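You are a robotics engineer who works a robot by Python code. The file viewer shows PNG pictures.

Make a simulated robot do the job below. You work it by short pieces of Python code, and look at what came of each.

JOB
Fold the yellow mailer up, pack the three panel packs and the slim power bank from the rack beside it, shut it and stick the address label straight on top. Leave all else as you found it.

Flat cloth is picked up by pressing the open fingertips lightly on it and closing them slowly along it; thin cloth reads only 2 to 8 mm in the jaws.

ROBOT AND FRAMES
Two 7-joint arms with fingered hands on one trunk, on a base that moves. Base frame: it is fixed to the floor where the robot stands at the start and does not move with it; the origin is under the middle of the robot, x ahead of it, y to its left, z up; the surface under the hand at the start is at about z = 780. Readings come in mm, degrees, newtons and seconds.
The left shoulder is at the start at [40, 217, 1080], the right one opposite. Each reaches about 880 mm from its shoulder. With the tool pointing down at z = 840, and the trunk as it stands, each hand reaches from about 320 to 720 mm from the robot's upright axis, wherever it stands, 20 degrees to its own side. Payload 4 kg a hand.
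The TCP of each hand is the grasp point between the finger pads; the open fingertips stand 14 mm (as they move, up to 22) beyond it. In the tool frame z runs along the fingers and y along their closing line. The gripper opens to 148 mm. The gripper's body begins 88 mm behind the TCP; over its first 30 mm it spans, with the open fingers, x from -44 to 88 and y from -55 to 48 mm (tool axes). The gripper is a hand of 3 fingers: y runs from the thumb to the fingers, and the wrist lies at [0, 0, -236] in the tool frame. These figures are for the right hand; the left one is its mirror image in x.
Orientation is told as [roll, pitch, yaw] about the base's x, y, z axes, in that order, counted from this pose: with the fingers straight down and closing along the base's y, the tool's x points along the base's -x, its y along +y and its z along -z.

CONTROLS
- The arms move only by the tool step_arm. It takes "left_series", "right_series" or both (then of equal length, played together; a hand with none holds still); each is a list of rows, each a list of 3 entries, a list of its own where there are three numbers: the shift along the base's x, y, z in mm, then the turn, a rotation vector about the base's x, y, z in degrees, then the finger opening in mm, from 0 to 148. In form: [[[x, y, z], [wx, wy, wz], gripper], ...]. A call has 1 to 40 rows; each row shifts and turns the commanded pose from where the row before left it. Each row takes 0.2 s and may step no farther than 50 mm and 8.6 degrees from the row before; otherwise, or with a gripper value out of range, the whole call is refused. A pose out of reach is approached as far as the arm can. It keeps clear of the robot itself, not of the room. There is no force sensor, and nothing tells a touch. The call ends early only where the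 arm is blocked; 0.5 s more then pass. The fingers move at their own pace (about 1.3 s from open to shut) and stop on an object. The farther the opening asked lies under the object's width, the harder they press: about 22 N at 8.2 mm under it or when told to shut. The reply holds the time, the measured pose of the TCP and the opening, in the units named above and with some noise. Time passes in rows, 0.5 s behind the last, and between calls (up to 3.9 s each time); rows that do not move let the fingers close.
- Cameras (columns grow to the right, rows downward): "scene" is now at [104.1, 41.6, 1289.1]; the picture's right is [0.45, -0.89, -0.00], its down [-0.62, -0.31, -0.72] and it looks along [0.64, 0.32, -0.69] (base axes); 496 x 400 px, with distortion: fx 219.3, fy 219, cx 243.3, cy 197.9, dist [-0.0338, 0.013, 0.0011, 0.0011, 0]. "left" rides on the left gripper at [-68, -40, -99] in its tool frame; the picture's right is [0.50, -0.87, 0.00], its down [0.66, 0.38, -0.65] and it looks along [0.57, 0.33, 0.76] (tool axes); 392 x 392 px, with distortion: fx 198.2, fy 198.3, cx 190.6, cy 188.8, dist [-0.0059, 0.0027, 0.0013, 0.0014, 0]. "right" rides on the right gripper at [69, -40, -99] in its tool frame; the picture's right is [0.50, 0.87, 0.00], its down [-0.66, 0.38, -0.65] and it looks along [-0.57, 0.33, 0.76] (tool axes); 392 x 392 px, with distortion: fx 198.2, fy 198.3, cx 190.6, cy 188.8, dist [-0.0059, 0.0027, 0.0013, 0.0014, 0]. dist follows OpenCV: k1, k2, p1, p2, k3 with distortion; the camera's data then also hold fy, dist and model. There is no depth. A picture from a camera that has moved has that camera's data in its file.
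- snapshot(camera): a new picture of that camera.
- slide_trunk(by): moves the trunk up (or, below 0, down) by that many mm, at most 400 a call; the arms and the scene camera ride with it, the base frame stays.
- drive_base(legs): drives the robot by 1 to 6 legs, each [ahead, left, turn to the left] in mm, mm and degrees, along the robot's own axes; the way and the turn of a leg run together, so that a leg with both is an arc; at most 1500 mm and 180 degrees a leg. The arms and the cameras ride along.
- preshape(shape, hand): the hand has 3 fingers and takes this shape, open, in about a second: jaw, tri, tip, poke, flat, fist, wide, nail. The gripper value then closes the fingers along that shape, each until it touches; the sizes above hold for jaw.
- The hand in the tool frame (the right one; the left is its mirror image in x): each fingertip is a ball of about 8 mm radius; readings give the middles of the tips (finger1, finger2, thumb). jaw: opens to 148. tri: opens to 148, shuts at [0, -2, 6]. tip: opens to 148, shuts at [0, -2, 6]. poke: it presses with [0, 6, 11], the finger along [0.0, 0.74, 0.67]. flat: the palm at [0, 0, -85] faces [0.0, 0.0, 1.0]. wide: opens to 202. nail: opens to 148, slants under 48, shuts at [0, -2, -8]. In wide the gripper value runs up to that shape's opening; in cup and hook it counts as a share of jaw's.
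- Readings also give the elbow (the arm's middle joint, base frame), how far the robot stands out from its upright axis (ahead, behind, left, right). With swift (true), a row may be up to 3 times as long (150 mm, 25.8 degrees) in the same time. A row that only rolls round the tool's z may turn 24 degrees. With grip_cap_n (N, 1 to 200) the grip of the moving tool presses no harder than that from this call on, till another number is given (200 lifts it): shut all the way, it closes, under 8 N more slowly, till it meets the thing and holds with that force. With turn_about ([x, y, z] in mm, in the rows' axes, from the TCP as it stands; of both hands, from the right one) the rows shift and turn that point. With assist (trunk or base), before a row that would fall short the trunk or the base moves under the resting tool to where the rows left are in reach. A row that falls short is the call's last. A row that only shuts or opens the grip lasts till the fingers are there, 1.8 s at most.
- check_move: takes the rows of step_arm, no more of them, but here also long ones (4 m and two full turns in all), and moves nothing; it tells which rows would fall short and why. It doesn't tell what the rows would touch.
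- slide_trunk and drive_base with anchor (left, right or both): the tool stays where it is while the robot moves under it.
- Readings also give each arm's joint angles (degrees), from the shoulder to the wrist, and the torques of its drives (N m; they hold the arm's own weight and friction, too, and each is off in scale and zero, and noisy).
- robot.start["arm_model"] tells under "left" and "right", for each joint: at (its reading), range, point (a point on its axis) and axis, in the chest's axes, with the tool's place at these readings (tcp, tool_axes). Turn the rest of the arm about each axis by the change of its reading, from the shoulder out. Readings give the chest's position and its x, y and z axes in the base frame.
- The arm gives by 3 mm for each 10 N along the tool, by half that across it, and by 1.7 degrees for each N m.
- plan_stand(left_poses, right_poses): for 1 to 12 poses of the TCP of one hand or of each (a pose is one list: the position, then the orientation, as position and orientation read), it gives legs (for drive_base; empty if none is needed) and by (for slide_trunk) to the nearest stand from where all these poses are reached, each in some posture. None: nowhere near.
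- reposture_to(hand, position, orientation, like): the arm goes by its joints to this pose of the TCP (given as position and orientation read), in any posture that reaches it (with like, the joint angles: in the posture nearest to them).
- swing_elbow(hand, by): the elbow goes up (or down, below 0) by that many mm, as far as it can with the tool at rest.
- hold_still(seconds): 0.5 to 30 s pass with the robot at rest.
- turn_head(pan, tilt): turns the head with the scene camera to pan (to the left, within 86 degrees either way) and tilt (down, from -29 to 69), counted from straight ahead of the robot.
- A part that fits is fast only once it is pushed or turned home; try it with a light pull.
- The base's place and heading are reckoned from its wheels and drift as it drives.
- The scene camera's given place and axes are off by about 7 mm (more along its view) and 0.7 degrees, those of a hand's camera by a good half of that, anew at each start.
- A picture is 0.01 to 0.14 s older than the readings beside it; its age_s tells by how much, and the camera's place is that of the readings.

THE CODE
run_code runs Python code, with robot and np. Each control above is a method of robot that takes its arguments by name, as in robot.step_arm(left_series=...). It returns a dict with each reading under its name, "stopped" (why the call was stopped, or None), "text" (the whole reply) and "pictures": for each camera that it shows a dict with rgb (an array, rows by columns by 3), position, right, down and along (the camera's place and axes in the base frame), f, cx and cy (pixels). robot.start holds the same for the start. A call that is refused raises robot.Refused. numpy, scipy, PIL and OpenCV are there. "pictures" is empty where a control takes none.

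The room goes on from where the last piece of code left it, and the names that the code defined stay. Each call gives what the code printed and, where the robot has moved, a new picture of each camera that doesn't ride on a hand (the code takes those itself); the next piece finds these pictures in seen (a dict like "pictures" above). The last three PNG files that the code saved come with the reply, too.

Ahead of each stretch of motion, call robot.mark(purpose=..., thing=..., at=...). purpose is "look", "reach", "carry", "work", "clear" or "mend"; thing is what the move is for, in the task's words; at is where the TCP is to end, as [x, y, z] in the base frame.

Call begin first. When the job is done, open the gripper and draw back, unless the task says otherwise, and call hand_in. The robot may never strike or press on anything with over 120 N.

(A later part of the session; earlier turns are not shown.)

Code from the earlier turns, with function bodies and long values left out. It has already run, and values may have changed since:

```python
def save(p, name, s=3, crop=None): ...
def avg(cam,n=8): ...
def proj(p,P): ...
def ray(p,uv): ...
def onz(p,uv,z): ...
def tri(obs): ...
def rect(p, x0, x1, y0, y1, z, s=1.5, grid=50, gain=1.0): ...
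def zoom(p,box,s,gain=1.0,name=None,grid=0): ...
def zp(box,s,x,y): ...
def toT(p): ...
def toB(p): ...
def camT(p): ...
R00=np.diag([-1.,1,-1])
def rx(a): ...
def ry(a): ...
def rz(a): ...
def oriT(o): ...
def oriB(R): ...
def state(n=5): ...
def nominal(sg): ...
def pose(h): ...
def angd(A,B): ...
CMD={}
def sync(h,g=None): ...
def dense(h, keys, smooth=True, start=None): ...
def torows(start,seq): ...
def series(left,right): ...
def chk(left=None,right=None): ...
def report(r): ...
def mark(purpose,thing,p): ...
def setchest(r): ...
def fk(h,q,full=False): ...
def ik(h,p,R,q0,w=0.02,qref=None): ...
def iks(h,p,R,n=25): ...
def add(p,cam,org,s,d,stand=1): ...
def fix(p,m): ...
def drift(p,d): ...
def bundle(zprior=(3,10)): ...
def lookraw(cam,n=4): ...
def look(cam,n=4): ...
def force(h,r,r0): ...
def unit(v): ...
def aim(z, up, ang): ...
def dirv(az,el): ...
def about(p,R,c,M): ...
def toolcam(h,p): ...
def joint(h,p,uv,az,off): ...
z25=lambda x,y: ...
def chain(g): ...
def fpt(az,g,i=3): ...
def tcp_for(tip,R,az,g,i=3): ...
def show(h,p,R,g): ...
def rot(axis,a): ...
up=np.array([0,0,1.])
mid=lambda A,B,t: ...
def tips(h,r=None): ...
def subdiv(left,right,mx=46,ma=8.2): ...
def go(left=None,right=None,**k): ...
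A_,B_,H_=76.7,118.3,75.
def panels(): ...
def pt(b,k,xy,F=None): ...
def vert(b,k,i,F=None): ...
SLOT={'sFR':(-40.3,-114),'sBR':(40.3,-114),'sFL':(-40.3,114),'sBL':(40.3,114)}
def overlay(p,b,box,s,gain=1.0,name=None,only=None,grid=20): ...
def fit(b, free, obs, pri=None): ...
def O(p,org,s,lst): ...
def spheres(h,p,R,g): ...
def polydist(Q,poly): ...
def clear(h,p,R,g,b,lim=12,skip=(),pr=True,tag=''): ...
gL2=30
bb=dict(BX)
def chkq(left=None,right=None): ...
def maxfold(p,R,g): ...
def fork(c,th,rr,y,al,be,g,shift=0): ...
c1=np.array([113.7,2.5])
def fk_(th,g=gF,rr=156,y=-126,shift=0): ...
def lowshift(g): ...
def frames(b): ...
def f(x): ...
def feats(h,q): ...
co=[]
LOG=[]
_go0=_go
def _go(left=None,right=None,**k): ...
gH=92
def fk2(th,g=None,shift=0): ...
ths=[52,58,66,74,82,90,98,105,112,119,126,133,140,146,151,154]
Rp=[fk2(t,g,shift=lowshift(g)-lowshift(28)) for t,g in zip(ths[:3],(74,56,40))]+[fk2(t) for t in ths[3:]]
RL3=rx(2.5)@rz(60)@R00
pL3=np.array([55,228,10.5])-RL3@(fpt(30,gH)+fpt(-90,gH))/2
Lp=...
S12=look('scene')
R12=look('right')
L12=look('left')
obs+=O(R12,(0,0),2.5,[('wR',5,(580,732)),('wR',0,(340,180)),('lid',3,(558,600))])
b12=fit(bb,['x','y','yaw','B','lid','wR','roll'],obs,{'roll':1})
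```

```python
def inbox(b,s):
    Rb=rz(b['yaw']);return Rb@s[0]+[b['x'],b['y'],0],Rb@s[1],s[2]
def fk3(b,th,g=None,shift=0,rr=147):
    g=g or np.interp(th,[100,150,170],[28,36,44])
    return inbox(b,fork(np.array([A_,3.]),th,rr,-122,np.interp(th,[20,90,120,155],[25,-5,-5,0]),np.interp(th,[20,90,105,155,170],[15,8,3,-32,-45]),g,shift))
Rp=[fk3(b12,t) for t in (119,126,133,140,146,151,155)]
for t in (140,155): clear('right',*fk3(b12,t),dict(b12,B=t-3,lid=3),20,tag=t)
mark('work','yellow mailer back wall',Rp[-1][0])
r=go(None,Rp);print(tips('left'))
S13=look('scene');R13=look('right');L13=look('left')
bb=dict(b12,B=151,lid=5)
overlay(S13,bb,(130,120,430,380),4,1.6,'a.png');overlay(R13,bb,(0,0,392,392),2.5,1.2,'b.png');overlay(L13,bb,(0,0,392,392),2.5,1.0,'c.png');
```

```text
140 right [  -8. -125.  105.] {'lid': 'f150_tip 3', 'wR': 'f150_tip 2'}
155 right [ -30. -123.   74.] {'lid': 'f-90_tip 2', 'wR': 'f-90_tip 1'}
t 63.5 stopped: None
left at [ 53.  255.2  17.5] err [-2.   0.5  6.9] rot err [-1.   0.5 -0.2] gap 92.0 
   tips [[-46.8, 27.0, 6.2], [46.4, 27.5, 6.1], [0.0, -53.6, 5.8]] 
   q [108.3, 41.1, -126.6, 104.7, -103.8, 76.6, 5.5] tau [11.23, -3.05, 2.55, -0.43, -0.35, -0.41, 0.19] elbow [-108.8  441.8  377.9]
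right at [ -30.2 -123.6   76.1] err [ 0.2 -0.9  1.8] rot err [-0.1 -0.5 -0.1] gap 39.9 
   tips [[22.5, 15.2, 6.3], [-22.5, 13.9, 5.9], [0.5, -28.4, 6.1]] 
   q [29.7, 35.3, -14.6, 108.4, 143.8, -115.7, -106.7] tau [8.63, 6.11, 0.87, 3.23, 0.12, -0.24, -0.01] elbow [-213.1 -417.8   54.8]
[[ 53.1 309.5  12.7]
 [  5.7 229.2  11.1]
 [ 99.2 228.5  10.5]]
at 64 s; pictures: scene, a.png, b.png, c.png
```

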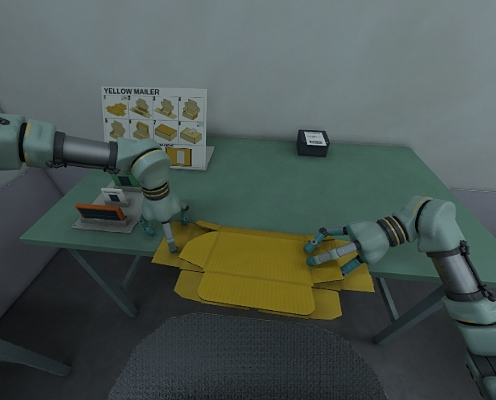

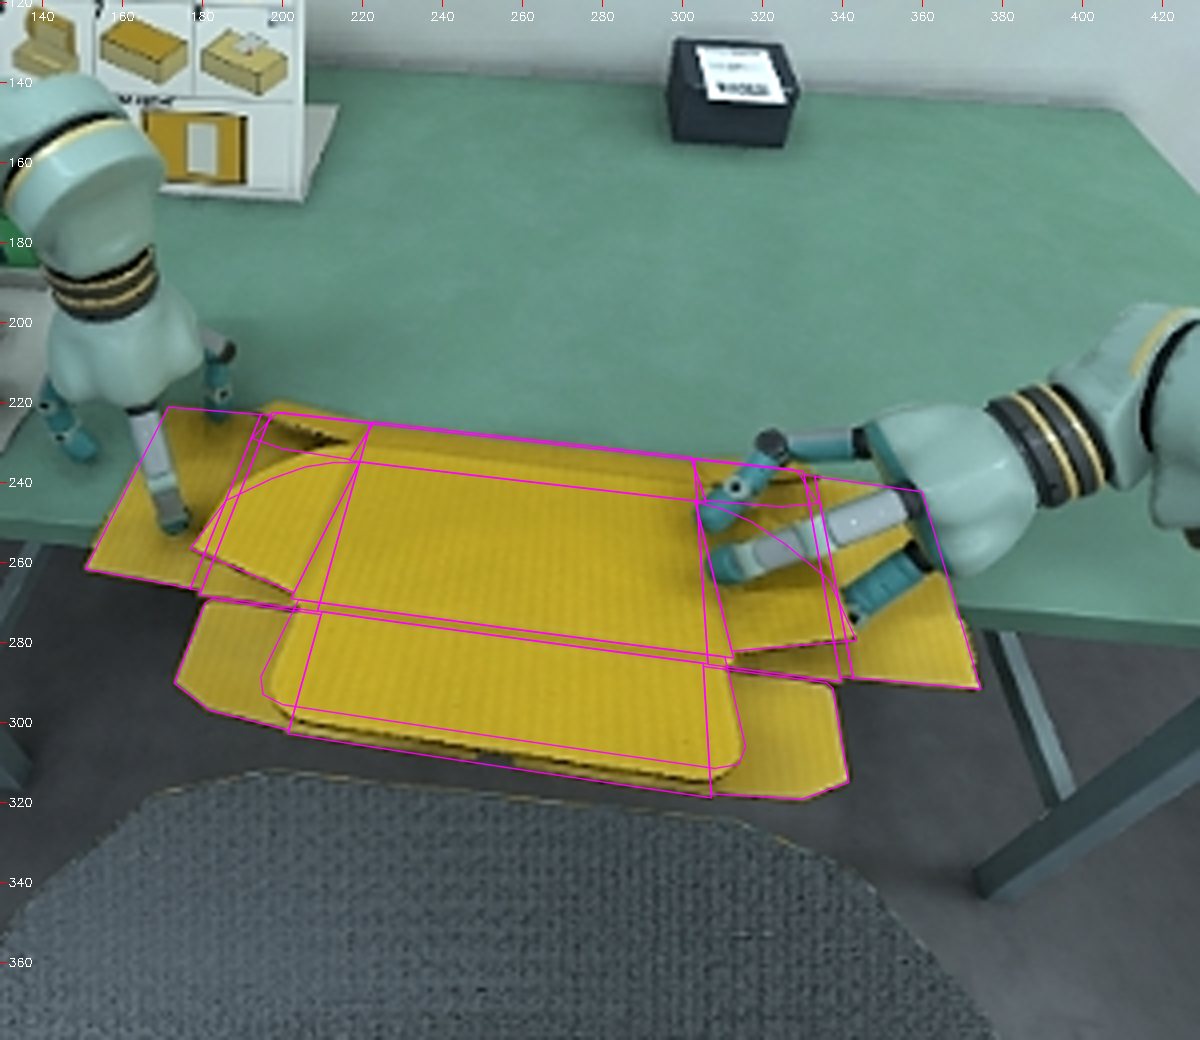

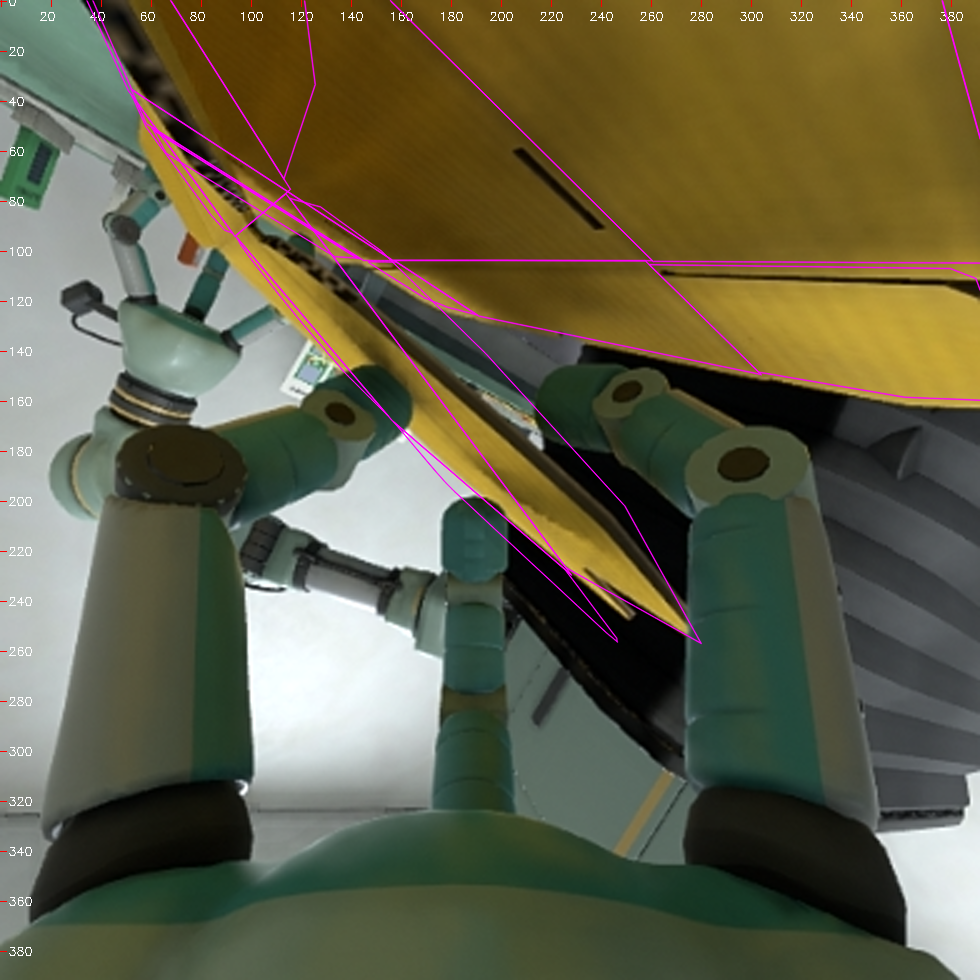

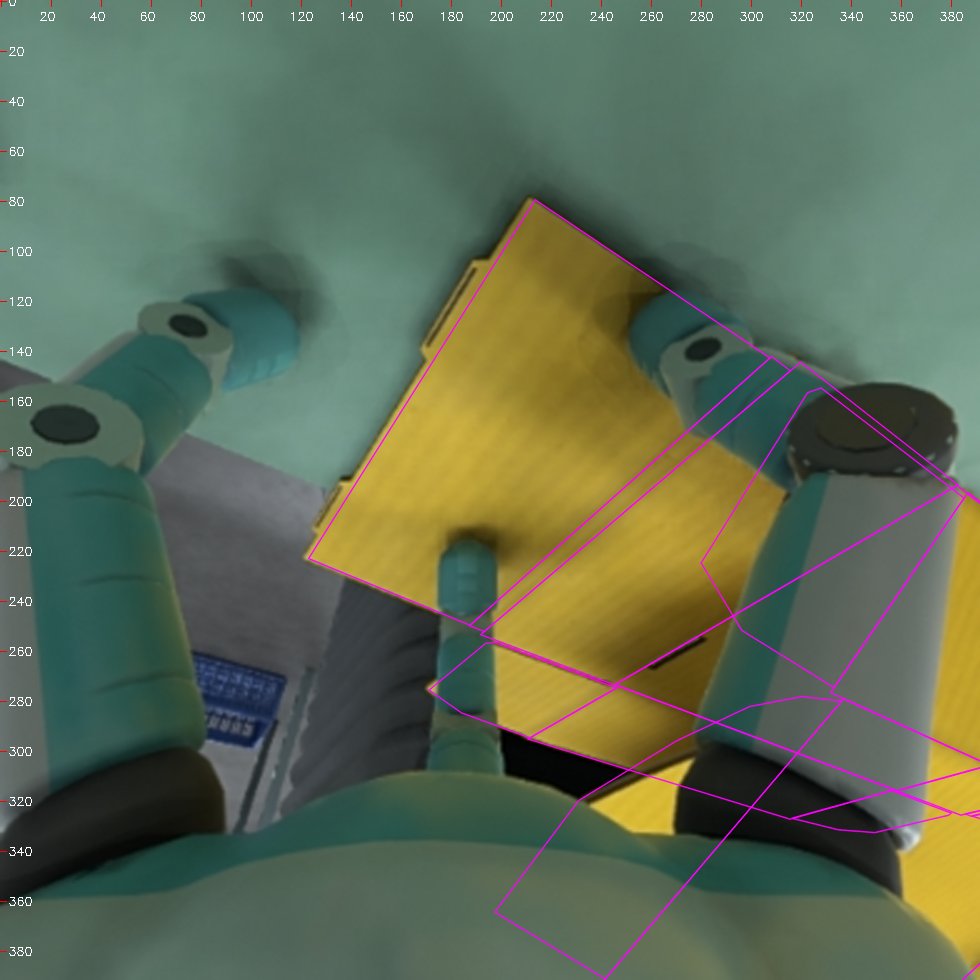

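```python
x0=A_+H_
obs=O(S13,(130,120),4,[('wR',(x0+118,-174.5,-2.5),(857,636)),('wL',(x0+118,174.5,-2.5),(191,548)),('lid',(x0+143,-108.5,-2.5),(733,651)),('lid',(x0+143,108.5,-2.5),(293,592)),('tuck',(x0+218,-90,-2.5),(712,778)),('tuck',(x0+218,90,-2.5),(296,720)),('lid',(x0,108.5,-2.5),(352,443)),('eBL',(A_+2,186,-2.5),(275,401))])
obs+=O(R13,(0,0),2.5,[('wR',5,(690,628)),('tuck',6,(633,614)),('wR',0,(258,232))])
b13=fit(bb,['B','lid','wR','hz','tuck'],obs,{'hz':1,'tuck':3})
def forceR(r,n):
    q=r['right_joint angles'];t=r['right_joint torques'];g,J=feats('right',q)
    d=[t[4+i]-g[i]*co[i][0]-co[i][1] for i in range(2)];return (d[0]*(J[0]@n)+d[1]*(J[1]@n))/((J[0]@n)**2+(J[1]@n)**2)
nn=lambda th:np.array([-np.sin(np.radians(th)),0,np.cos(np.radians(th))])
print(forceR(LOG[-1],nn(155)),forceR(LOG[-2],nn(115)))
overlay(S13,b13,(130,120,430,380),4,1.6,'a.png');
```

```text
{'B': 145.5, 'lid': 16.0, 'wR': 2.9, 'hz': 2.5, 'tuck': 0.6} rms 2.02
5.584709984201356 2.295841985590237
at 64 s; pictures: a.png
```

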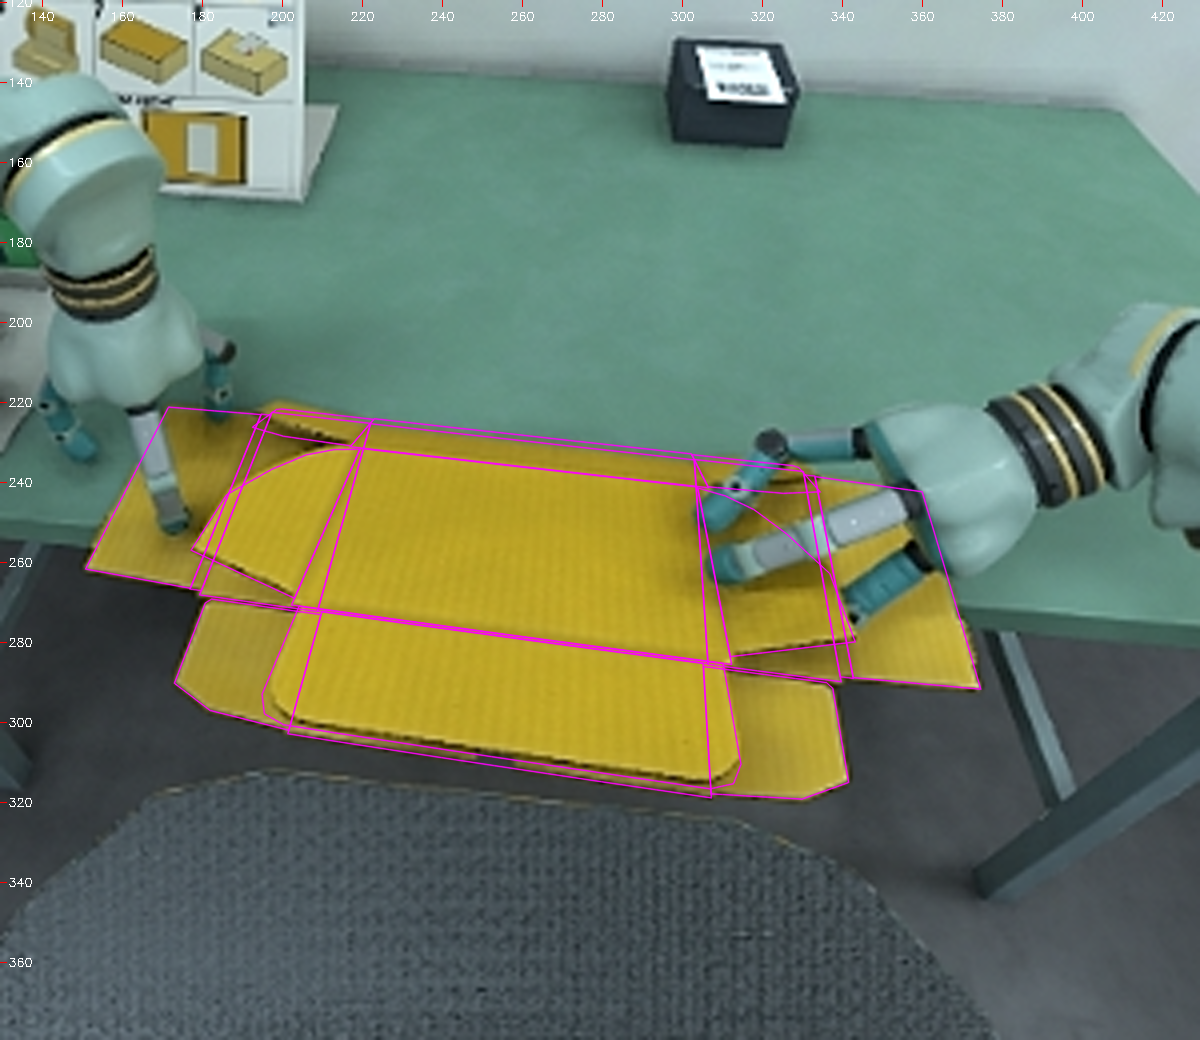

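```python
Rp=[fk3(b12,t) for t in (150,142,134,126,118,110)]+[fk3(b12,t,g,shift=lowshift(g)) for t,g in ((102,50),(94,70),(87,88),(81,92),(77,92))]
mark('work','yellow mailer back wall',Rp[-1][0])
r=go(None,Rp)
S14=look('scene');R14=look('right')
bb=dict(b12,B=78,lid=4,wR=1)
overlay(S14,bb,(130,60,430,340),4,1.6,'a.png');overlay(R14,bb,(0,0,392,392),2.5,1.2,'b.png');print(forceR(r,nn(78)))
```

```text
t 68.5 stopped: None
left at [ 52.8 255.1  17.5] err [-2.2  0.4  6.8] rot err [-1.   0.4 -0.2] gap 92.6 
   tips [[-46.8, 27.0, 6.2], [46.4, 27.5, 6.1], [0.0, -53.6, 5.8]] 
   q [108.4, 41.1, -126.6, 104.9, -104.0, 76.5, 5.8] tau [11.29, -2.39, 2.78, -0.55, -0.52, -0.44, 0.2] elbow [-110.7  442.9  376.5]
right at [ 116.1 -136.1  149.1] err [ 1.  -0.7 -0.7] rot err [-0.2  0.1  0.2] gap 91.4 
   tips [[47.1, 26.4, 5.9], [-47.0, 26.8, 6.7], [0.0, -53.9, 5.5]] 
   q [34.7, 35.8, -17.9, 89.8, 142.4, -77.8, -59.0] tau [13.25, 6.26, 4.01, 3.58, 0.76, 0.66, 0.07] elbow [-191.2 -418.4   68.6]
-0.623579106053805
at 68 s; pictures: scene, a.png, b.png
```

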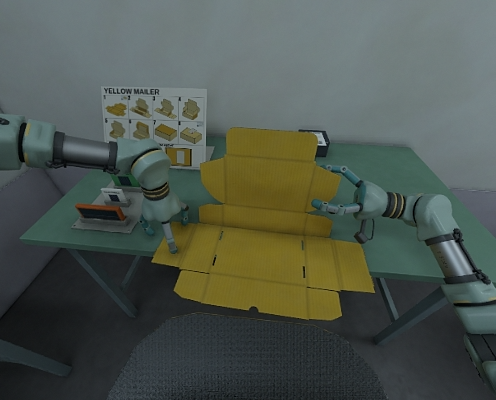

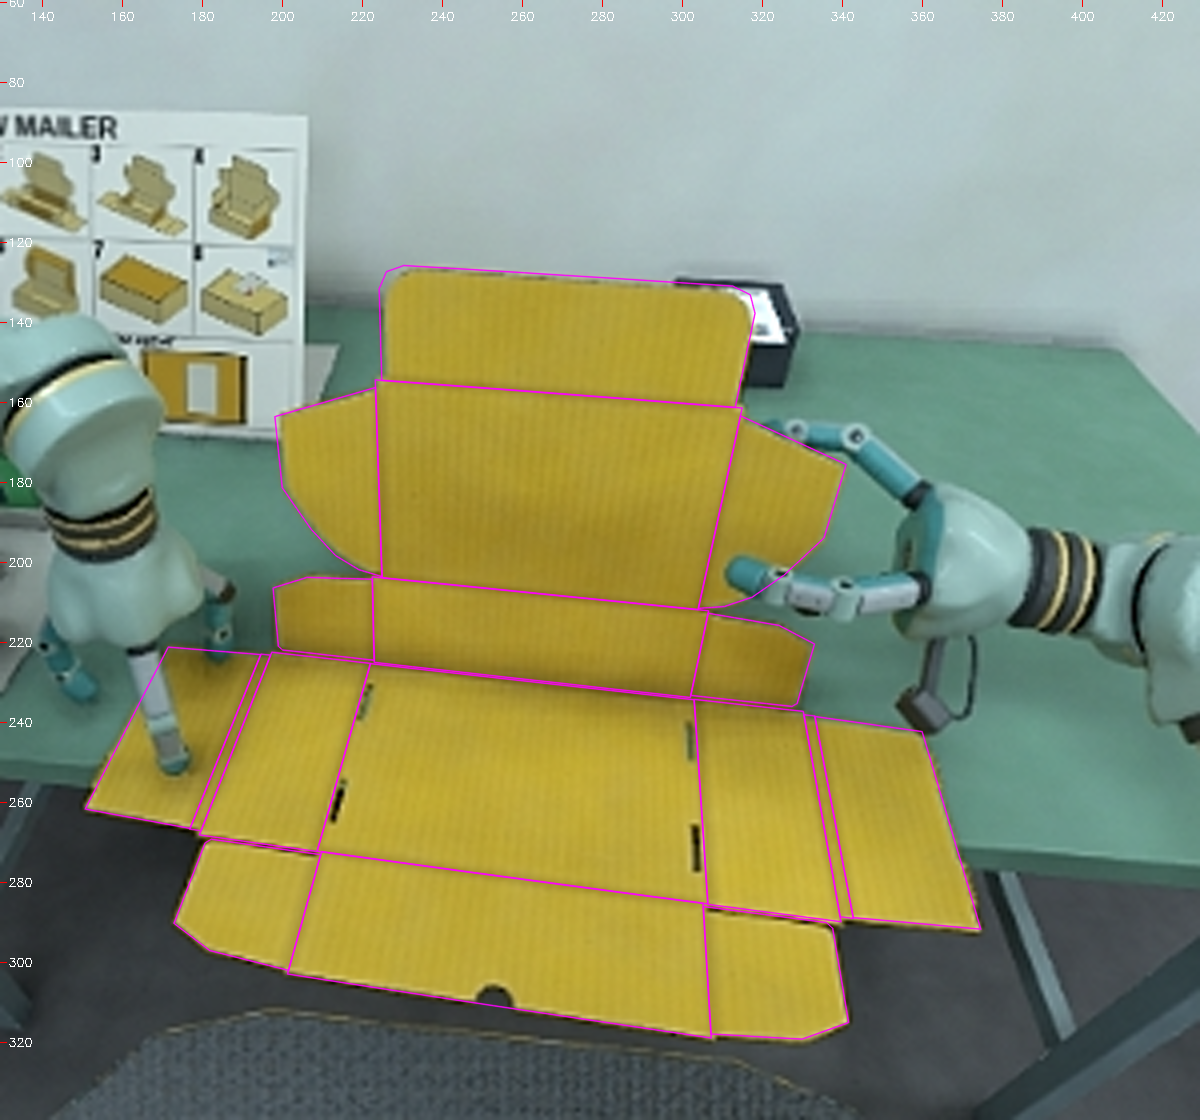

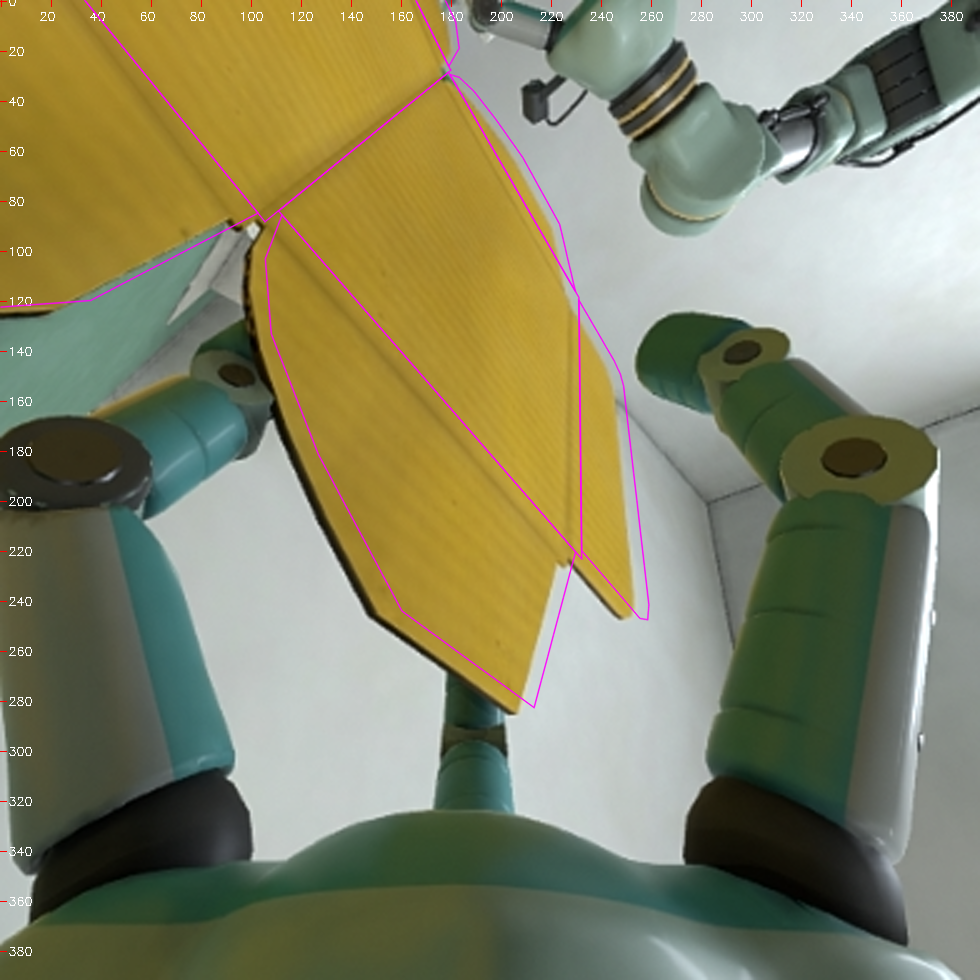

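```python
o14=O(R14,(0,0),2.5,[('wR',0,(262,226)),('wR',4,(375,612)),('wR',5,(517,712)),('lid',3,(566,566)),('lid',1,(445,74)),('eBR',4,(60,312))])
bb=fit(dict(bb,hz=1.3),['B','lid','wR'],o14)
def W(b,v): return rz(b['yaw'])@np.array(v,float)+[b['x'],b['y'],0]
def WR(b,R): return rz(b['yaw'])@R
# holder on the base
gB=20;RLb=WR(bb,rx(-14)@rz(90)@R00)
low=min((30,150,-90),key=lambda az:(RLb@fpt(az,gB))[2])
pLb=tcp_for(W(bb,[12,58,11.3]),RLb,low,gB);show('left',pLb,RLb,gB)
for a in (90,120,140,155): clear('left',pLb,RLb,gB,dict(bb,F=a),15,tag=a)
def frontpush(b,th,rr=63,y=-55,gap=0):
    t=np.radians(th);er=np.array([-np.cos(t),0,np.sin(t)]);n=np.array([np.sin(t),0,np.cos(t)])
    tip=np.array([-A_,y,3.5])+rr*er-(9+3.5+gap)*n
    ph=np.radians(np.interp(th,[0,160],[72,-28]))
    R=aim(dirv(np.interp(th,[0,160],[66,76]),np.interp(th,[0,60,160],[10,15,25])),[np.cos(ph),0,np.sin(ph)],150)
    return inbox(b,(tcp_for(tip,R,150,148),R,148))
for a in (0,20,45,70,90,120,140,155): clear('right',*frontpush(bb,a),dict(bb,F=a),15,tag=a)
f0=frontpush(bb,0,gap=14);show('right',*f0)
pr=CMD['right'][0]
Rp=dense('right',[(3,pr+[0,-85,0],None,92),(6,[-120,-300,130],mid(CMD['right'][1],f0[1],.6),120),(5,f0[0]+[-12,-215,15],f0[1],148),(5,*f0)])
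for s in Rp[::2]: clear('right',*s,bb,20)
Rq=[frontpush(bb,a) for a in np.linspace(0,155,16)]
Lp=dense('left',[(2,CMD['left'][0]+[0,0,40],None,gH),(7,pLb+[-10,25,40],RLb,gB),(2,pLb+4*up,RLb,gB),(2,pLb-9*up,RLb,gB)])
for s in Lp: clear('left',*s,bb,15,skip=('base','iL','oL','sL'))
print(chkq(Lp,Rp+Rq))
```

```text
{'B': 73.3, 'lid': 8.8, 'wR': 1.3} rms 2.00
  finger 30 [40.1 25.7 18.8] [32.6 17.7 37.4] [24.9 13.2 71.6] [ 31.   34.1 118.9]
  finger 150 [41.4 55.9 11.3] [34.8 72.3 23.8] [28.2 92.9 51.7] [ 33.6  96.2 103.4]
  finger -90 [67.8 39.7 15.1] [82.4 43.  30.6] [97.7 50.1 61.6] [ 87.7  62.8 111.1]
  cam [ 93.6 132.  108.3] wrist [ 52.2  98.9 249.9]
90 left [50. 42. 21.] {'base': 'f150_tip 0', 'B': 'f-90_prox 15', 'table': 'f150_tip 2'}
120 left [50. 42. 21.] {'base': 'f150_tip 0', 'B': 'f-90_prox 15', 'table': 'f150_tip 2'}
140 left [50. 42. 21.] {'base': 'f150_tip 0', 'F': 'f150_prox 6', 'B': 'f-90_prox 15', 'table': 'f150_tip 2'}
155 left [50. 42. 21.] {'base': 'f150_tip 0', 'F': 'f150_mid -1', 'B': 'f-90_prox 15', 'table': 'f150_tip 2'}
0 right [-144.  -58.  -85.] {'F': 'f150_mid -1', 'eFR': 'f150_prox 14'}
20 right [-159.  -53.  -56.] {'F': 'f150_tip 0'}
45 right [-164.  -47.  -18.] {'F': 'f150_tip 0'}
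70 right [-156.  -43.   17.] {'F': 'f150_tip -0'}
90 right [-141.  -39.   40.] {'F': 'f150_tip -0'}
120 right [-111.  -34.   62.] {'F': 'f150_tip -0'}
140 right [-89. -31.  68.] {'F': 'f150_tip -1'}
155 right [-73. -28.  67.] {'F': 'f150_tip -1'}
  finger 30 [-214.6  -20.1 -119.4] [-221.1  -39.8 -115.1] [-224.5  -73.9 -106.5] [-217.9 -125.2  -91.8]
  finger 150 [-114.9  -50.6  -23. ] [-125.1  -69.2  -22.2] [-143.6  -98.6  -28.3] [-173.  -139.   -48.3]
  finger -90 [ -95.7  -86.9 -159. ] [-106.5 -104.2 -153.2] [-128.  -128.1 -138.5] [-164.3 -155.4 -109.7]
  cam [-217.2 -154.2 -156.2] wrist [-247.7 -266.   -58.4]
 right [ 115. -168.  150.] {'eBR': 'f-90_tip 18', 'wR': 'f-90_tip 3'}
 right [ 115. -220.  150.] {}
 right [  60. -258.  148.] {}
 right [ -48. -288.  141.] {}
 right [-120. -300.  130.] {}
 right [-141. -295.   53.] {}
 right [-154. -282.  -60.] {}
 right [-156. -254.  -90.] {}
 right [-154. -173.  -97.] {'eFR': 'f150_tip 12'}
 right [-144.  -58.  -99.] {'F': 'f150_mid 13'}
 left [ 55. 255.  36.] {}
 left [ 55. 255.  51.] {}
 left [ 54. 246.  54.] {}
 left [ 52. 224.  56.] {}
 left [ 49. 193.  58.] {}
 left [ 46. 156.  59.] {}
 left [ 43. 120.  60.] {}
 left [41. 89. 61.] {}
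 left [40. 67. 61.] {}
 left [45. 50. 45.] {}
 left [50. 42. 25.] {'table': 'f150_tip 6'}
 left [50. 42. 16.] {'B': 'f-90_prox 14', 'table': 'f150_tip -2'}
 left [50. 42. 12.] {'B': 'f-90_prox 12', 'table': 'f150_tip -7'}
right hand would fall short: row 18, 19, 20, 21, 22, 23, 24, 25, 26, 27, 28, 29, 30, 31, 32, 33, 34, 35 (row 18: the arm would meet the robot's body; short by 40.0 mm and 0.0 degrees; another posture of the arm reaches the last pose; with assist the robot looks for a place from which the rows are in reach)
at 68 s; pictures: scene
```

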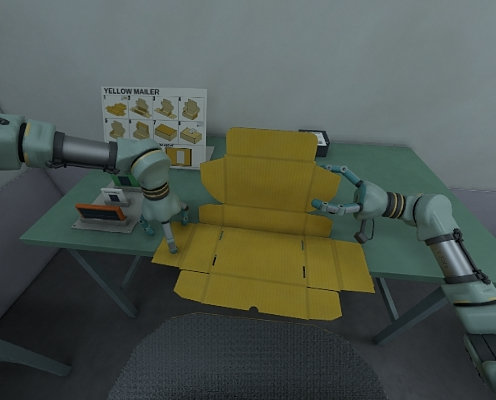

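```python
def frontpush(b,th,rr=63,y=-90,gap=0,az=80,el=8,ph0=85):
    t=np.radians(th);er=np.array([-np.cos(t),0,np.sin(t)]);n=np.array([np.sin(t),0,np.cos(t)])
    tip=np.array([-A_,y,3.5])+rr*er-(9+3.5+gap)*n
    ph=np.radians(np.interp(th,[0,160],[ph0,-35]))
    R=aim(dirv(np.interp(th,[0,160],[az,85]),np.interp(th,[0,60,160],[el,10,20])),[np.cos(ph),0,np.sin(ph)],150)
    return inbox(b,(tcp_for(tip,R,150,148),R,148))
for az,el,ph0,y in ((80,8,85,-90),(88,5,85,-90),(88,5,95,-95),(75,12,80,-95),(95,5,90,-90)):
    kw=dict(az=az,el=el,ph0=ph0,y=y)
    f0=frontpush(bb,0,gap=12,**kw)
    Rp=dense('right',[(3,pr+[0,-85,0],None,92),(6,[-100,-300,130],mid(CMD['right'][1],f0[1],.6),120),(5,f0[0]+[-12,-160,15],f0[1],148),(4,*f0)])
    Rq=[frontpush(bb,a,**kw) for a in np.linspace(0,155,16)]
    print(kw,chkq(None,Rp+Rq)[:200])
    for a in (0,45,90,155): clear('right',*frontpush(bb,a,**kw),dict(bb,F=a),12,tag=a)
```

```text
{'az': 80, 'el': 8, 'ph0': 85, 'y': -90} right hand would fall short: row 9, 22, 23, 24, 25, 26, 27, 28, 29, 30, 31, 32, 33, 34 (row 9: joint 5 at its end (1 is at the shoulder); short by 18.0 mm and 3.0 degrees; another posture of the arm r
0 right [-127. -101.  -89.] {'F': 'f150_mid 0', 'eFR': 'f150_mid 1'}
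45 right [-160.  -93.  -23.] {'F': 'f150_tip 0', 'eFR': 'f150_mid 3'}
90 right [-144.  -86.   42.] {'F': 'f150_tip -0', 'eFR': 'f150_mid 6'}
155 right [-72. -74.  80.] {'F': 'f150_tip -1', 'eFR': 'f150_mid 9'}
{'az': 88, 'el': 5, 'ph0': 85, 'y': -90} right hand would fall short: row 8, 9, 10, 11, 12, 23, 24, 25, 26, 27, 28, 29, 30, 31, 32, 33, 34 (row 8: joint 5 at its end (1 is at the shoulder); short by 45.0 mm and 4.0 degrees; another posture o
0 right [-124.  -98.  -90.] {'F': 'f150_tip 1', 'eFR': 'f150_mid 2'}
45 right [-159.  -97.  -23.] {'F': 'f150_tip 0', 'eFR': 'f150_mid 2'}
90 right [-145.  -91.   43.] {'F': 'f150_tip -0', 'eFR': 'f150_mid 4'}
155 right [-72. -74.  80.] {'F': 'f150_tip -1', 'eFR': 'f150_mid 9'}
{'az': 88, 'el': 5, 'ph0': 95, 'y': -95} right hand would fall short: row 7, 8, 9, 10, 11, 12, 13, 23, 24, 25, 26, 27, 28, 29, 30, 31, 32, 33, 34 (row 7: joint 5 at its end (1 is at the shoulder); short by 9.0 mm and 1.0 degrees; another pos
0 right [-110. -104.  -90.] {'F': 'f150_tip 1', 'eFR': 'f150_mid 1'}
45 right [-151. -104.  -29.] {'F': 'f150_tip 0', 'eFR': 'f150_mid 1'}
90 right [-143.  -97.   38.] {'F': 'f150_tip -0', 'eFR': 'f150_tip 3'}
155 right [-73. -79.  80.] {'F': 'f150_tip -1', 'eFR': 'f150_tip 7'}
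{'az': 75, 'el': 12, 'ph0': 80, 'y': -95} right hand would fall short: row 21, 22, 23, 24, 25, 26, 27, 28, 29, 30, 31, 32, 33, 34 (row 21: the arm would meet the robot's body; short by 7.0 mm and 3.0 degrees; another posture of the arm reache
0 right [-137. -108.  -87.] {'F': 'f150_mid -1', 'eFR': 'f150_mid -1'}
45 right [-164.  -94.  -20.] {'F': 'f150_tip 0', 'eFR': 'f150_mid 3'}
90 right [-145.  -88.   44.] {'F': 'f150_tip -0', 'eFR': 'f150_tip 5'}
155 right [-72. -78.  81.] {'F': 'f150_tip -1', 'eFR': 'f150_tip 7'}
{'az': 95, 'el': 5, 'ph0': 90, 'y': -90} right hand would fall short: row 7, 8, 9, 10, 11, 12, 13, 14, 23, 24, 25, 26, 27, 28, 29, 30, 31, 32, 33, 34 (row 7: joint 5 at its end (1 is at the shoulder); short by 35.0 mm and 3.0 degrees; anothe
0 right [-116.  -99.  -90.] {'F': 'f150_tip 1', 'eFR': 'f150_mid 2'}
45 right [-154. -102.  -26.] {'F': 'f150_mid -0', 'eFR': 'f150_mid 1'}
90 right [-144.  -96.   41.] {'F': 'f150_tip -0', 'eFR': 'f150_mid 3'}
155 right [-72. -74.  80.] {'F': 'f150_tip -1', 'eFR': 'f150_mid 9'}
at 68 s; pictures: scene
```

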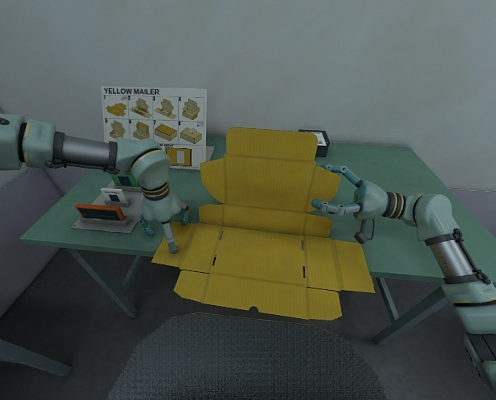

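```python
pr=CMD['right'][0]
mark('clear','yellow mailer',pr+[0,-110,0])
Rp=dense('right',[(4,pr+[3,-110,0],None,110)])
Lp=dense('left',[(4,CMD['left'][0]+[10,-10,60],None,70)])
r=go(Lp,Rp,quiet=True)
mark('reach','yellow mailer front wall',CMD['right'][0]+[-120,0,0])
r=robot.drive_base(legs=[[-120,0,0]]);setchest(r);sync('left');sync('right');report(r);print(r['robot x, y, heading'])
S15=look('scene',6);R15=look('right');L15=look('left')
overlay(S15,bb,(140,80,400,300),5,1.6,'a.png');overlay(R15,bb,(0,0,392,392),2.5,1.2,'b.png');overlay(L15,bb,(0,0,392,392),2.5,1.0,'c.png');
```

```text
t 72.2 stopped: None
left at [-58.1 246.6  69.8] err [0. 0. 0.] rot err [0. 0. 0.] gap 69.8 
   tips [[-37.5, 20.4, 6.5], [36.2, 20.9, 6.6], [-0.4, -41.8, 6.1]] 
   q [114.1, 39.4, -125.1, 103.6, -100.7, 82.5, 2.3] tau [18.96, -2.3, 7.16, -1.19, -0.24, 0.0, 0.11] elbow [-232.2  433.4  404.9]
right at [  -3.2 -246.5  147.7] err [0. 0. 0.] rot err [0. 0. 0.] gap 108.0 
   tips [[53.7, 30.9, 5.5], [-54.2, 30.6, 6.2], [-0.7, -63.3, 6.2]] 
   q [35.9, 42.7, -12.7, 76.1, 158.0, -95.6, -60.5] tau [12.19, 8.78, 4.81, 3.74, 0.97, 0.62, 0.03] elbow [-322.8 -456.7   93.8]
[-153.0, 493.7, -16.7]
at 72 s; pictures: scene, a.png, b.png, c.png
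```

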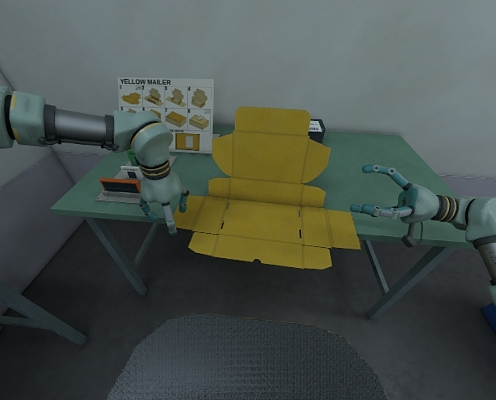

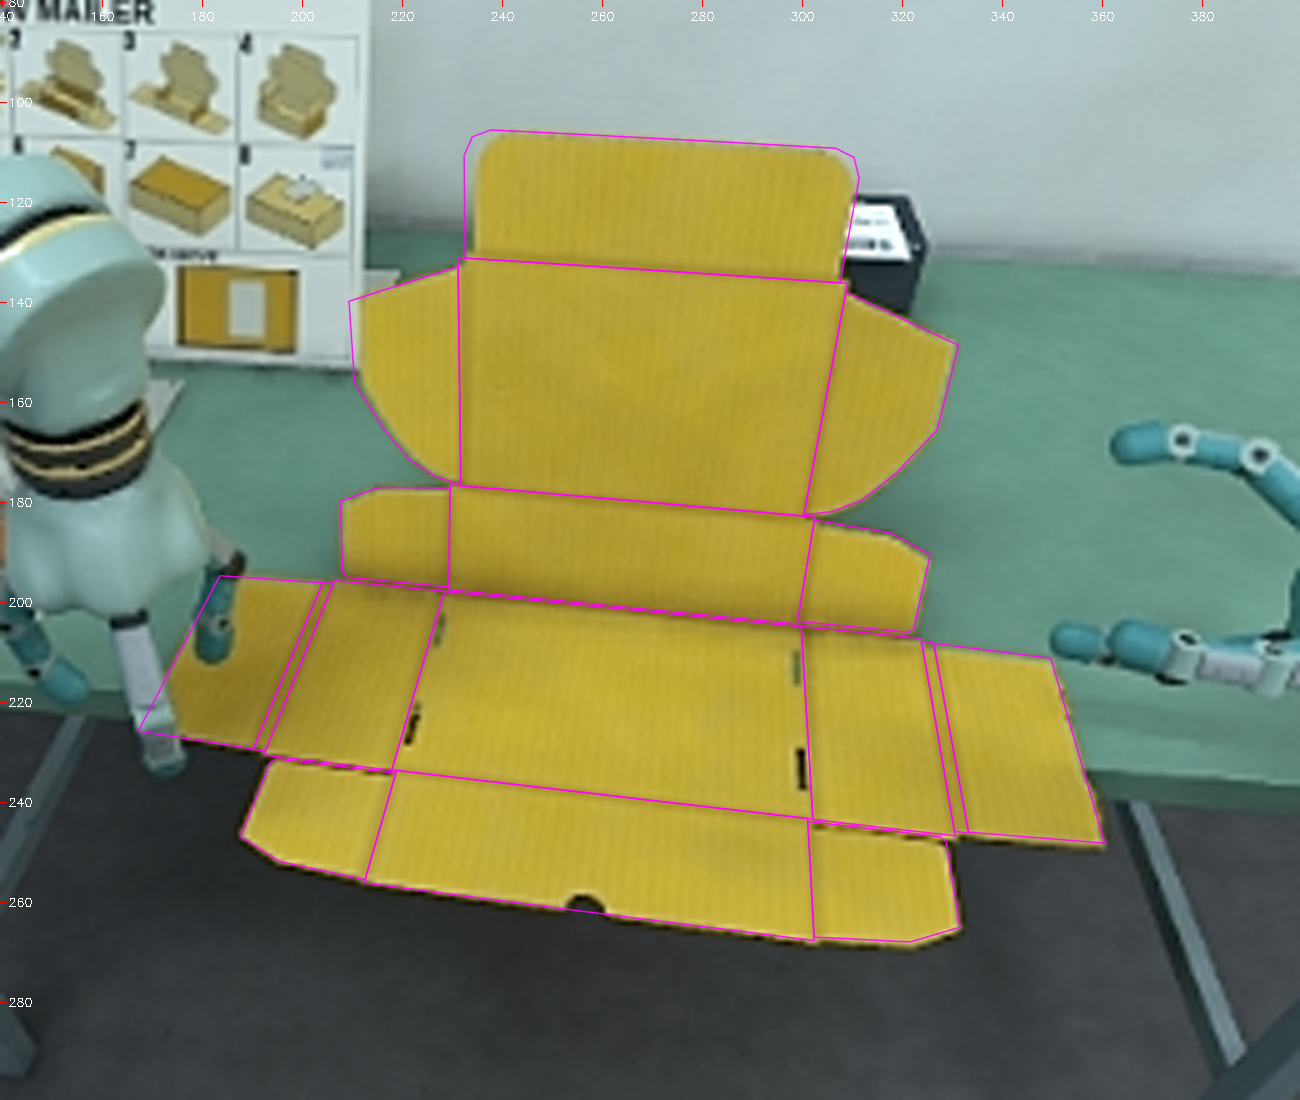

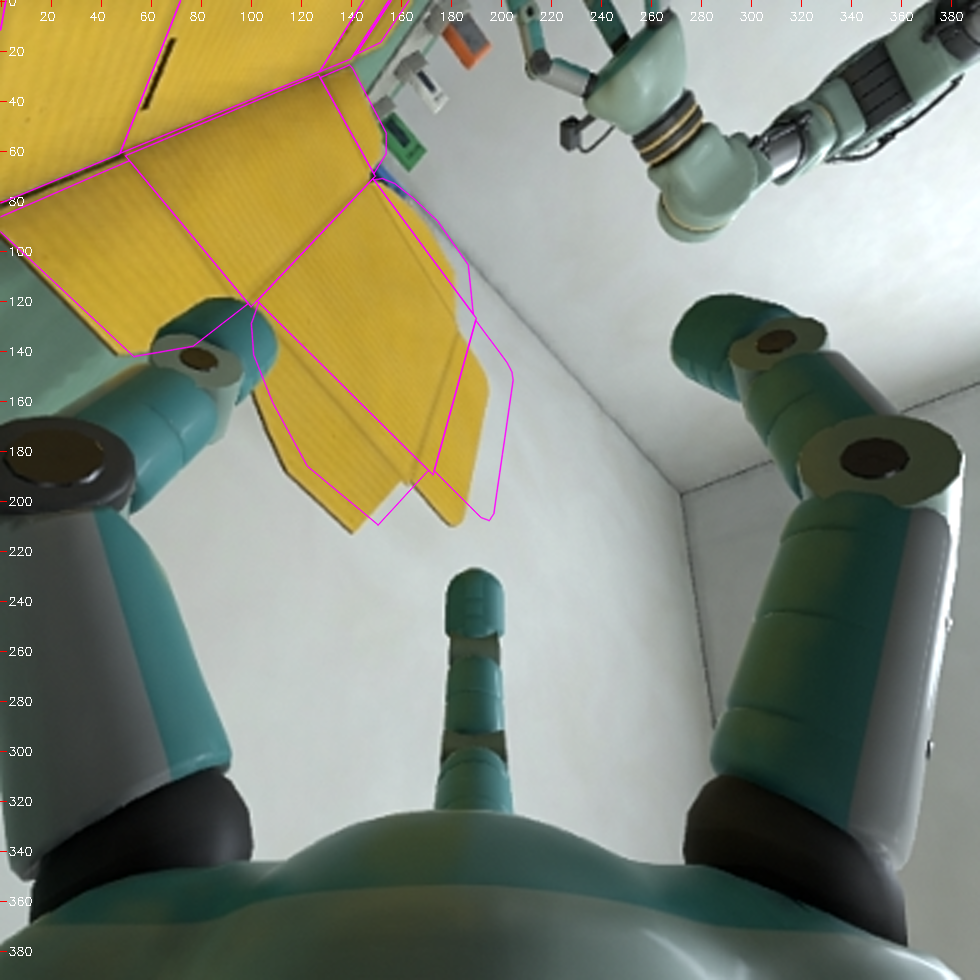

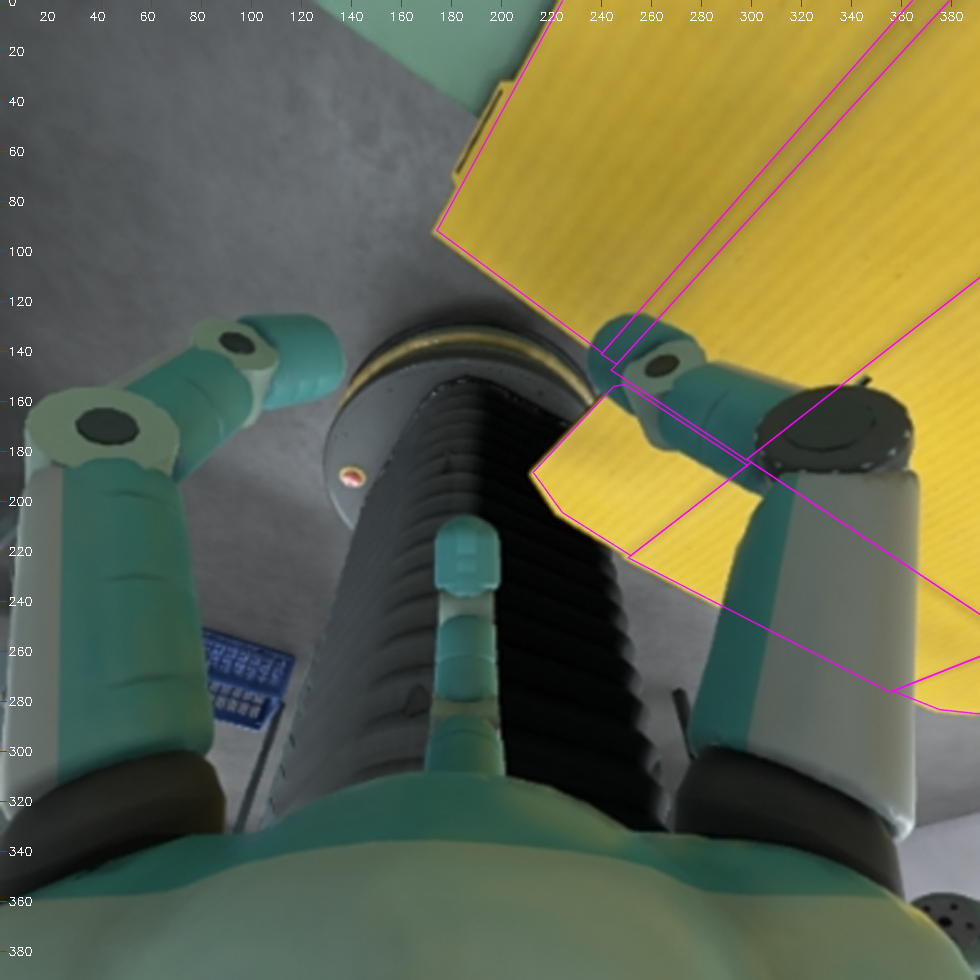

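```python
obs=O(R15,(0,0),2.5,[('wR',4,(288,470)),('wR',5,(353,531)),('lid',3,(412,483)),('lid',1,(372,178)),('eBR',3,(119,354)),('base',SLOT['sBR'],(159,74))])
obs+=O(S15,(140,80),5,[('iR',3,(1104,845)),('iR',2,(1051,658)),('eFR',3,(961,929)),('eFL',3,(241,836)),('wR',5,(954,343)),('wL',5,(360,298)),('base',SLOT['sBR'],(797,667)),('base',SLOT['sFR'],(802,768)),('base',SLOT['sFL'],(412,724)),('base',SLOT['sBL'],(440,630)),('eBR',3,(930,555))])
obs+=O(L15,(0,0),2.5,[('iL',3,(433,232)),('eFL',3,(528,472))])
bb=fit(bb,['x','y','yaw','B','lid','wR'],obs)
RLb=WR(bb,rx(-14)@rz(90)@R00);pLb=tcp_for(W(bb,[14,50,11.3]),RLb,low,gB)
Lp=dense('left',[(7,pLb+[-25,25,45],RLb,gB),(2,pLb+4*up,RLb,gB),(2,pLb-9*up,RLb,gB)])
for s in Lp[::2]: clear('left',*s,bb,15,skip=('base',))
for az,el,ph0,y in ((66,10,72,-60),(72,10,78,-70),(55,10,70,-60)):
    kw=dict(az=az,el=el,ph0=ph0,y=y)
    f0=frontpush(bb,0,gap=12,**kw)
    Rp=dense('right',[(5,[-150,-270,110],mid(CMD['right'][1],f0[1],.7),130),(5,f0[0]+[-35,-150,10],f0[1],148),(4,*f0)])
    Rq=[frontpush(bb,a,**kw) for a in np.linspace(0,155,16)]
    print(kw,chkq(Lp,Rp+Rq)[:300])
for s in Rp: clear('right',*s,bb,20)
```

```text
{'x': 25.3, 'y': -1.1, 'yaw': -2.5, 'B': 69.3, 'lid': 7.1, 'wR': -1.4} rms 0.82
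 left [-47. 210.  70.] {}
 left [-23. 147.  69.] {}
 left [ 1. 97. 68.] {}
 left [25. 59. 66.] {}
 left [50. 34. 25.] {'table': 'f150_tip 6'}
 left [50. 34. 12.] {'B': 'f-90_prox 13', 'table': 'f150_tip -7'}
{'az': 66, 'el': 10, 'ph0': 72, 'y': -60} every row is in reach
{'az': 72, 'el': 10, 'ph0': 78, 'y': -70} every row is in reach
{'az': 55, 'el': 10, 'ph0': 70, 'y': -60} every row is in reach
 right [ -43. -258.  146.] {}
 right [ -79. -264.  140.] {}
 right [-110. -268.  132.] {}
 right [-135. -270.  122.] {}
 right [-150. -270.  110.] {}
 right [-160. -266.   82.] {}
 right [-169. -257.   34.] {}
 right [-176. -243.  -21.] {}
 right [-180. -225.  -66.] {}
 right [-182. -206.  -87.] {}
 right [-179. -181.  -92.] {}
 right [-172. -146.  -95.] {'eFR': 'f150_tip 15'}
 right [-161. -104.  -97.] {'F': 'f150_tip 12', 'eFR': 'f150_tip 12'}
 right [-147.  -56.  -97.] {'F': 'f150_mid 11'}
at 72 s; pictures: scene
```

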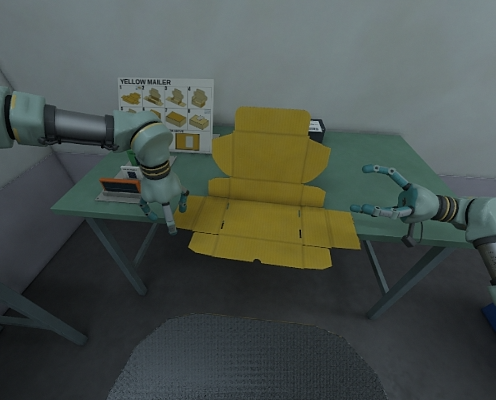

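```python
kw=dict(az=64,el=10,ph0=72,y=-60)
pLb=tcp_for(W(bb,[18,50,11.3]),RLb,low,gB)
Lp=dense('left',[(7,pLb+[-25,25,45],RLb,gB),(3,pLb+4*up,RLb,gB),(3,pLb-9*up,RLb,gB)])
f0=frontpush(bb,0,gap=12,**kw)
Rp=dense('right',[(5,[-150,-270,110],mid(CMD['right'][1],f0[1],.7),130),(5,f0[0]+[-35,-150,10],f0[1],148),(4,*f0)])
mark('reach','yellow mailer front wall',f0[0])
r=go(Lp,Rp);print(tips('left'),tips('right'))
R16=look('right',2);overlay(R16,bb,(0,0,392,392),2.5,1.2,'c.png')
Rq=[frontpush(bb,a,**kw) for a in (0,8,18,30,42,54,66,78,90,100)]
mark('work','yellow mailer front wall',Rq[-1][0])
r=go(None,Rq);print(tips('left'),tips('right'))
S17=look('scene');R17=look('right')
overlay(S17,dict(bb,F=100),(140,80,400,300),5,1.6,'a.png');overlay(R17,dict(bb,F=100),(0,0,392,392),2.5,1.2,'b.png');
```

```text
t 77.4 stopped: None
left at [53.7 34.  19.9] err [-0.2  0.1  8. ] rot err [ 0.1 -0.2  0.1] gap 20.3 
   tips [[-14.1, 8.2, 4.5], [14.4, 9.3, 5.7], [0.0, -18.3, 6.6]] 
   q [94.0, 12.1, -109.7, 62.4, -88.8, 77.3, 20.0] tau [14.97, -1.21, 2.14, -0.95, -0.55, -0.55, 0.06] elbow [-145.6  269.4  317.3]
right at [-147.2  -60.9  -96.2] err [-1.   0.4  1.3] rot err [-0.1 -0.2 -0.1] gap 146.8 
   tips [[71.9, 40.8, 6.2], [-71.5, 41.1, 5.3], [0.7, -81.8, 6.1]] 
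   q [-9.0, 5.2, 4.7, 106.5, 103.6, -78.4, -98.8] tau [3.69, 1.76, 0.61, 5.56, 0.91, 0.41, -0.05] elbow [-534.5 -247.8  -65. ]
[[46.1 47.  12.1]
 [43.8 19.1 17.8]
 [72.  31.7 13.5]] [[-216.2  -20.3 -117.7]
 [-118.2  -55.1  -19.1]
 [ -99.7  -91.7 -155.6]]
t 80.1 stopped: None
left at [57.2 31.1 19.5] err [ 3.3 -2.9  7.6] rot err [-0.  -0.7 -0.1] gap 20.5 
   tips [[-15.2, 4.9, 4.9], [14.4, 9.3, 5.7], [0.0, -18.3, 6.6]] 
   q [94.0, 12.0, -109.6, 62.6, -89.0, 76.7, 20.2] tau [13.4, 1.21, 0.77, 0.27, -0.21, 1.02, 0.09] elbow [-145.6  269.4  317.3]
right at [-138.6  -44.9   58. ] err [-2.8 -0.5  0.2] rot err [-0.3  0.2  0.1] gap 146.8 
   tips [[71.9, 40.8, 6.2], [-70.8, 42.8, 5.4], [0.7, -81.8, 6.1]] 
   q [10.3, 25.7, -11.3, 124.2, 105.4, -77.8, 3.5] tau [9.33, 4.72, 3.37, 3.96, 0.05, 1.19, 0.06] elbow [-420.5 -366.1  -24.1]
[[53.  44.9 11. ]
 [47.2 16.2 17.4]
 [75.5 28.6 13.3]] [[-182.4  -10.1  119.2]
 [ -57.6  -58.3   69.5]
 [-172.1  -49.1  -16.8]]
at 80 s; pictures: scene, c.png, a.png, b.png
```

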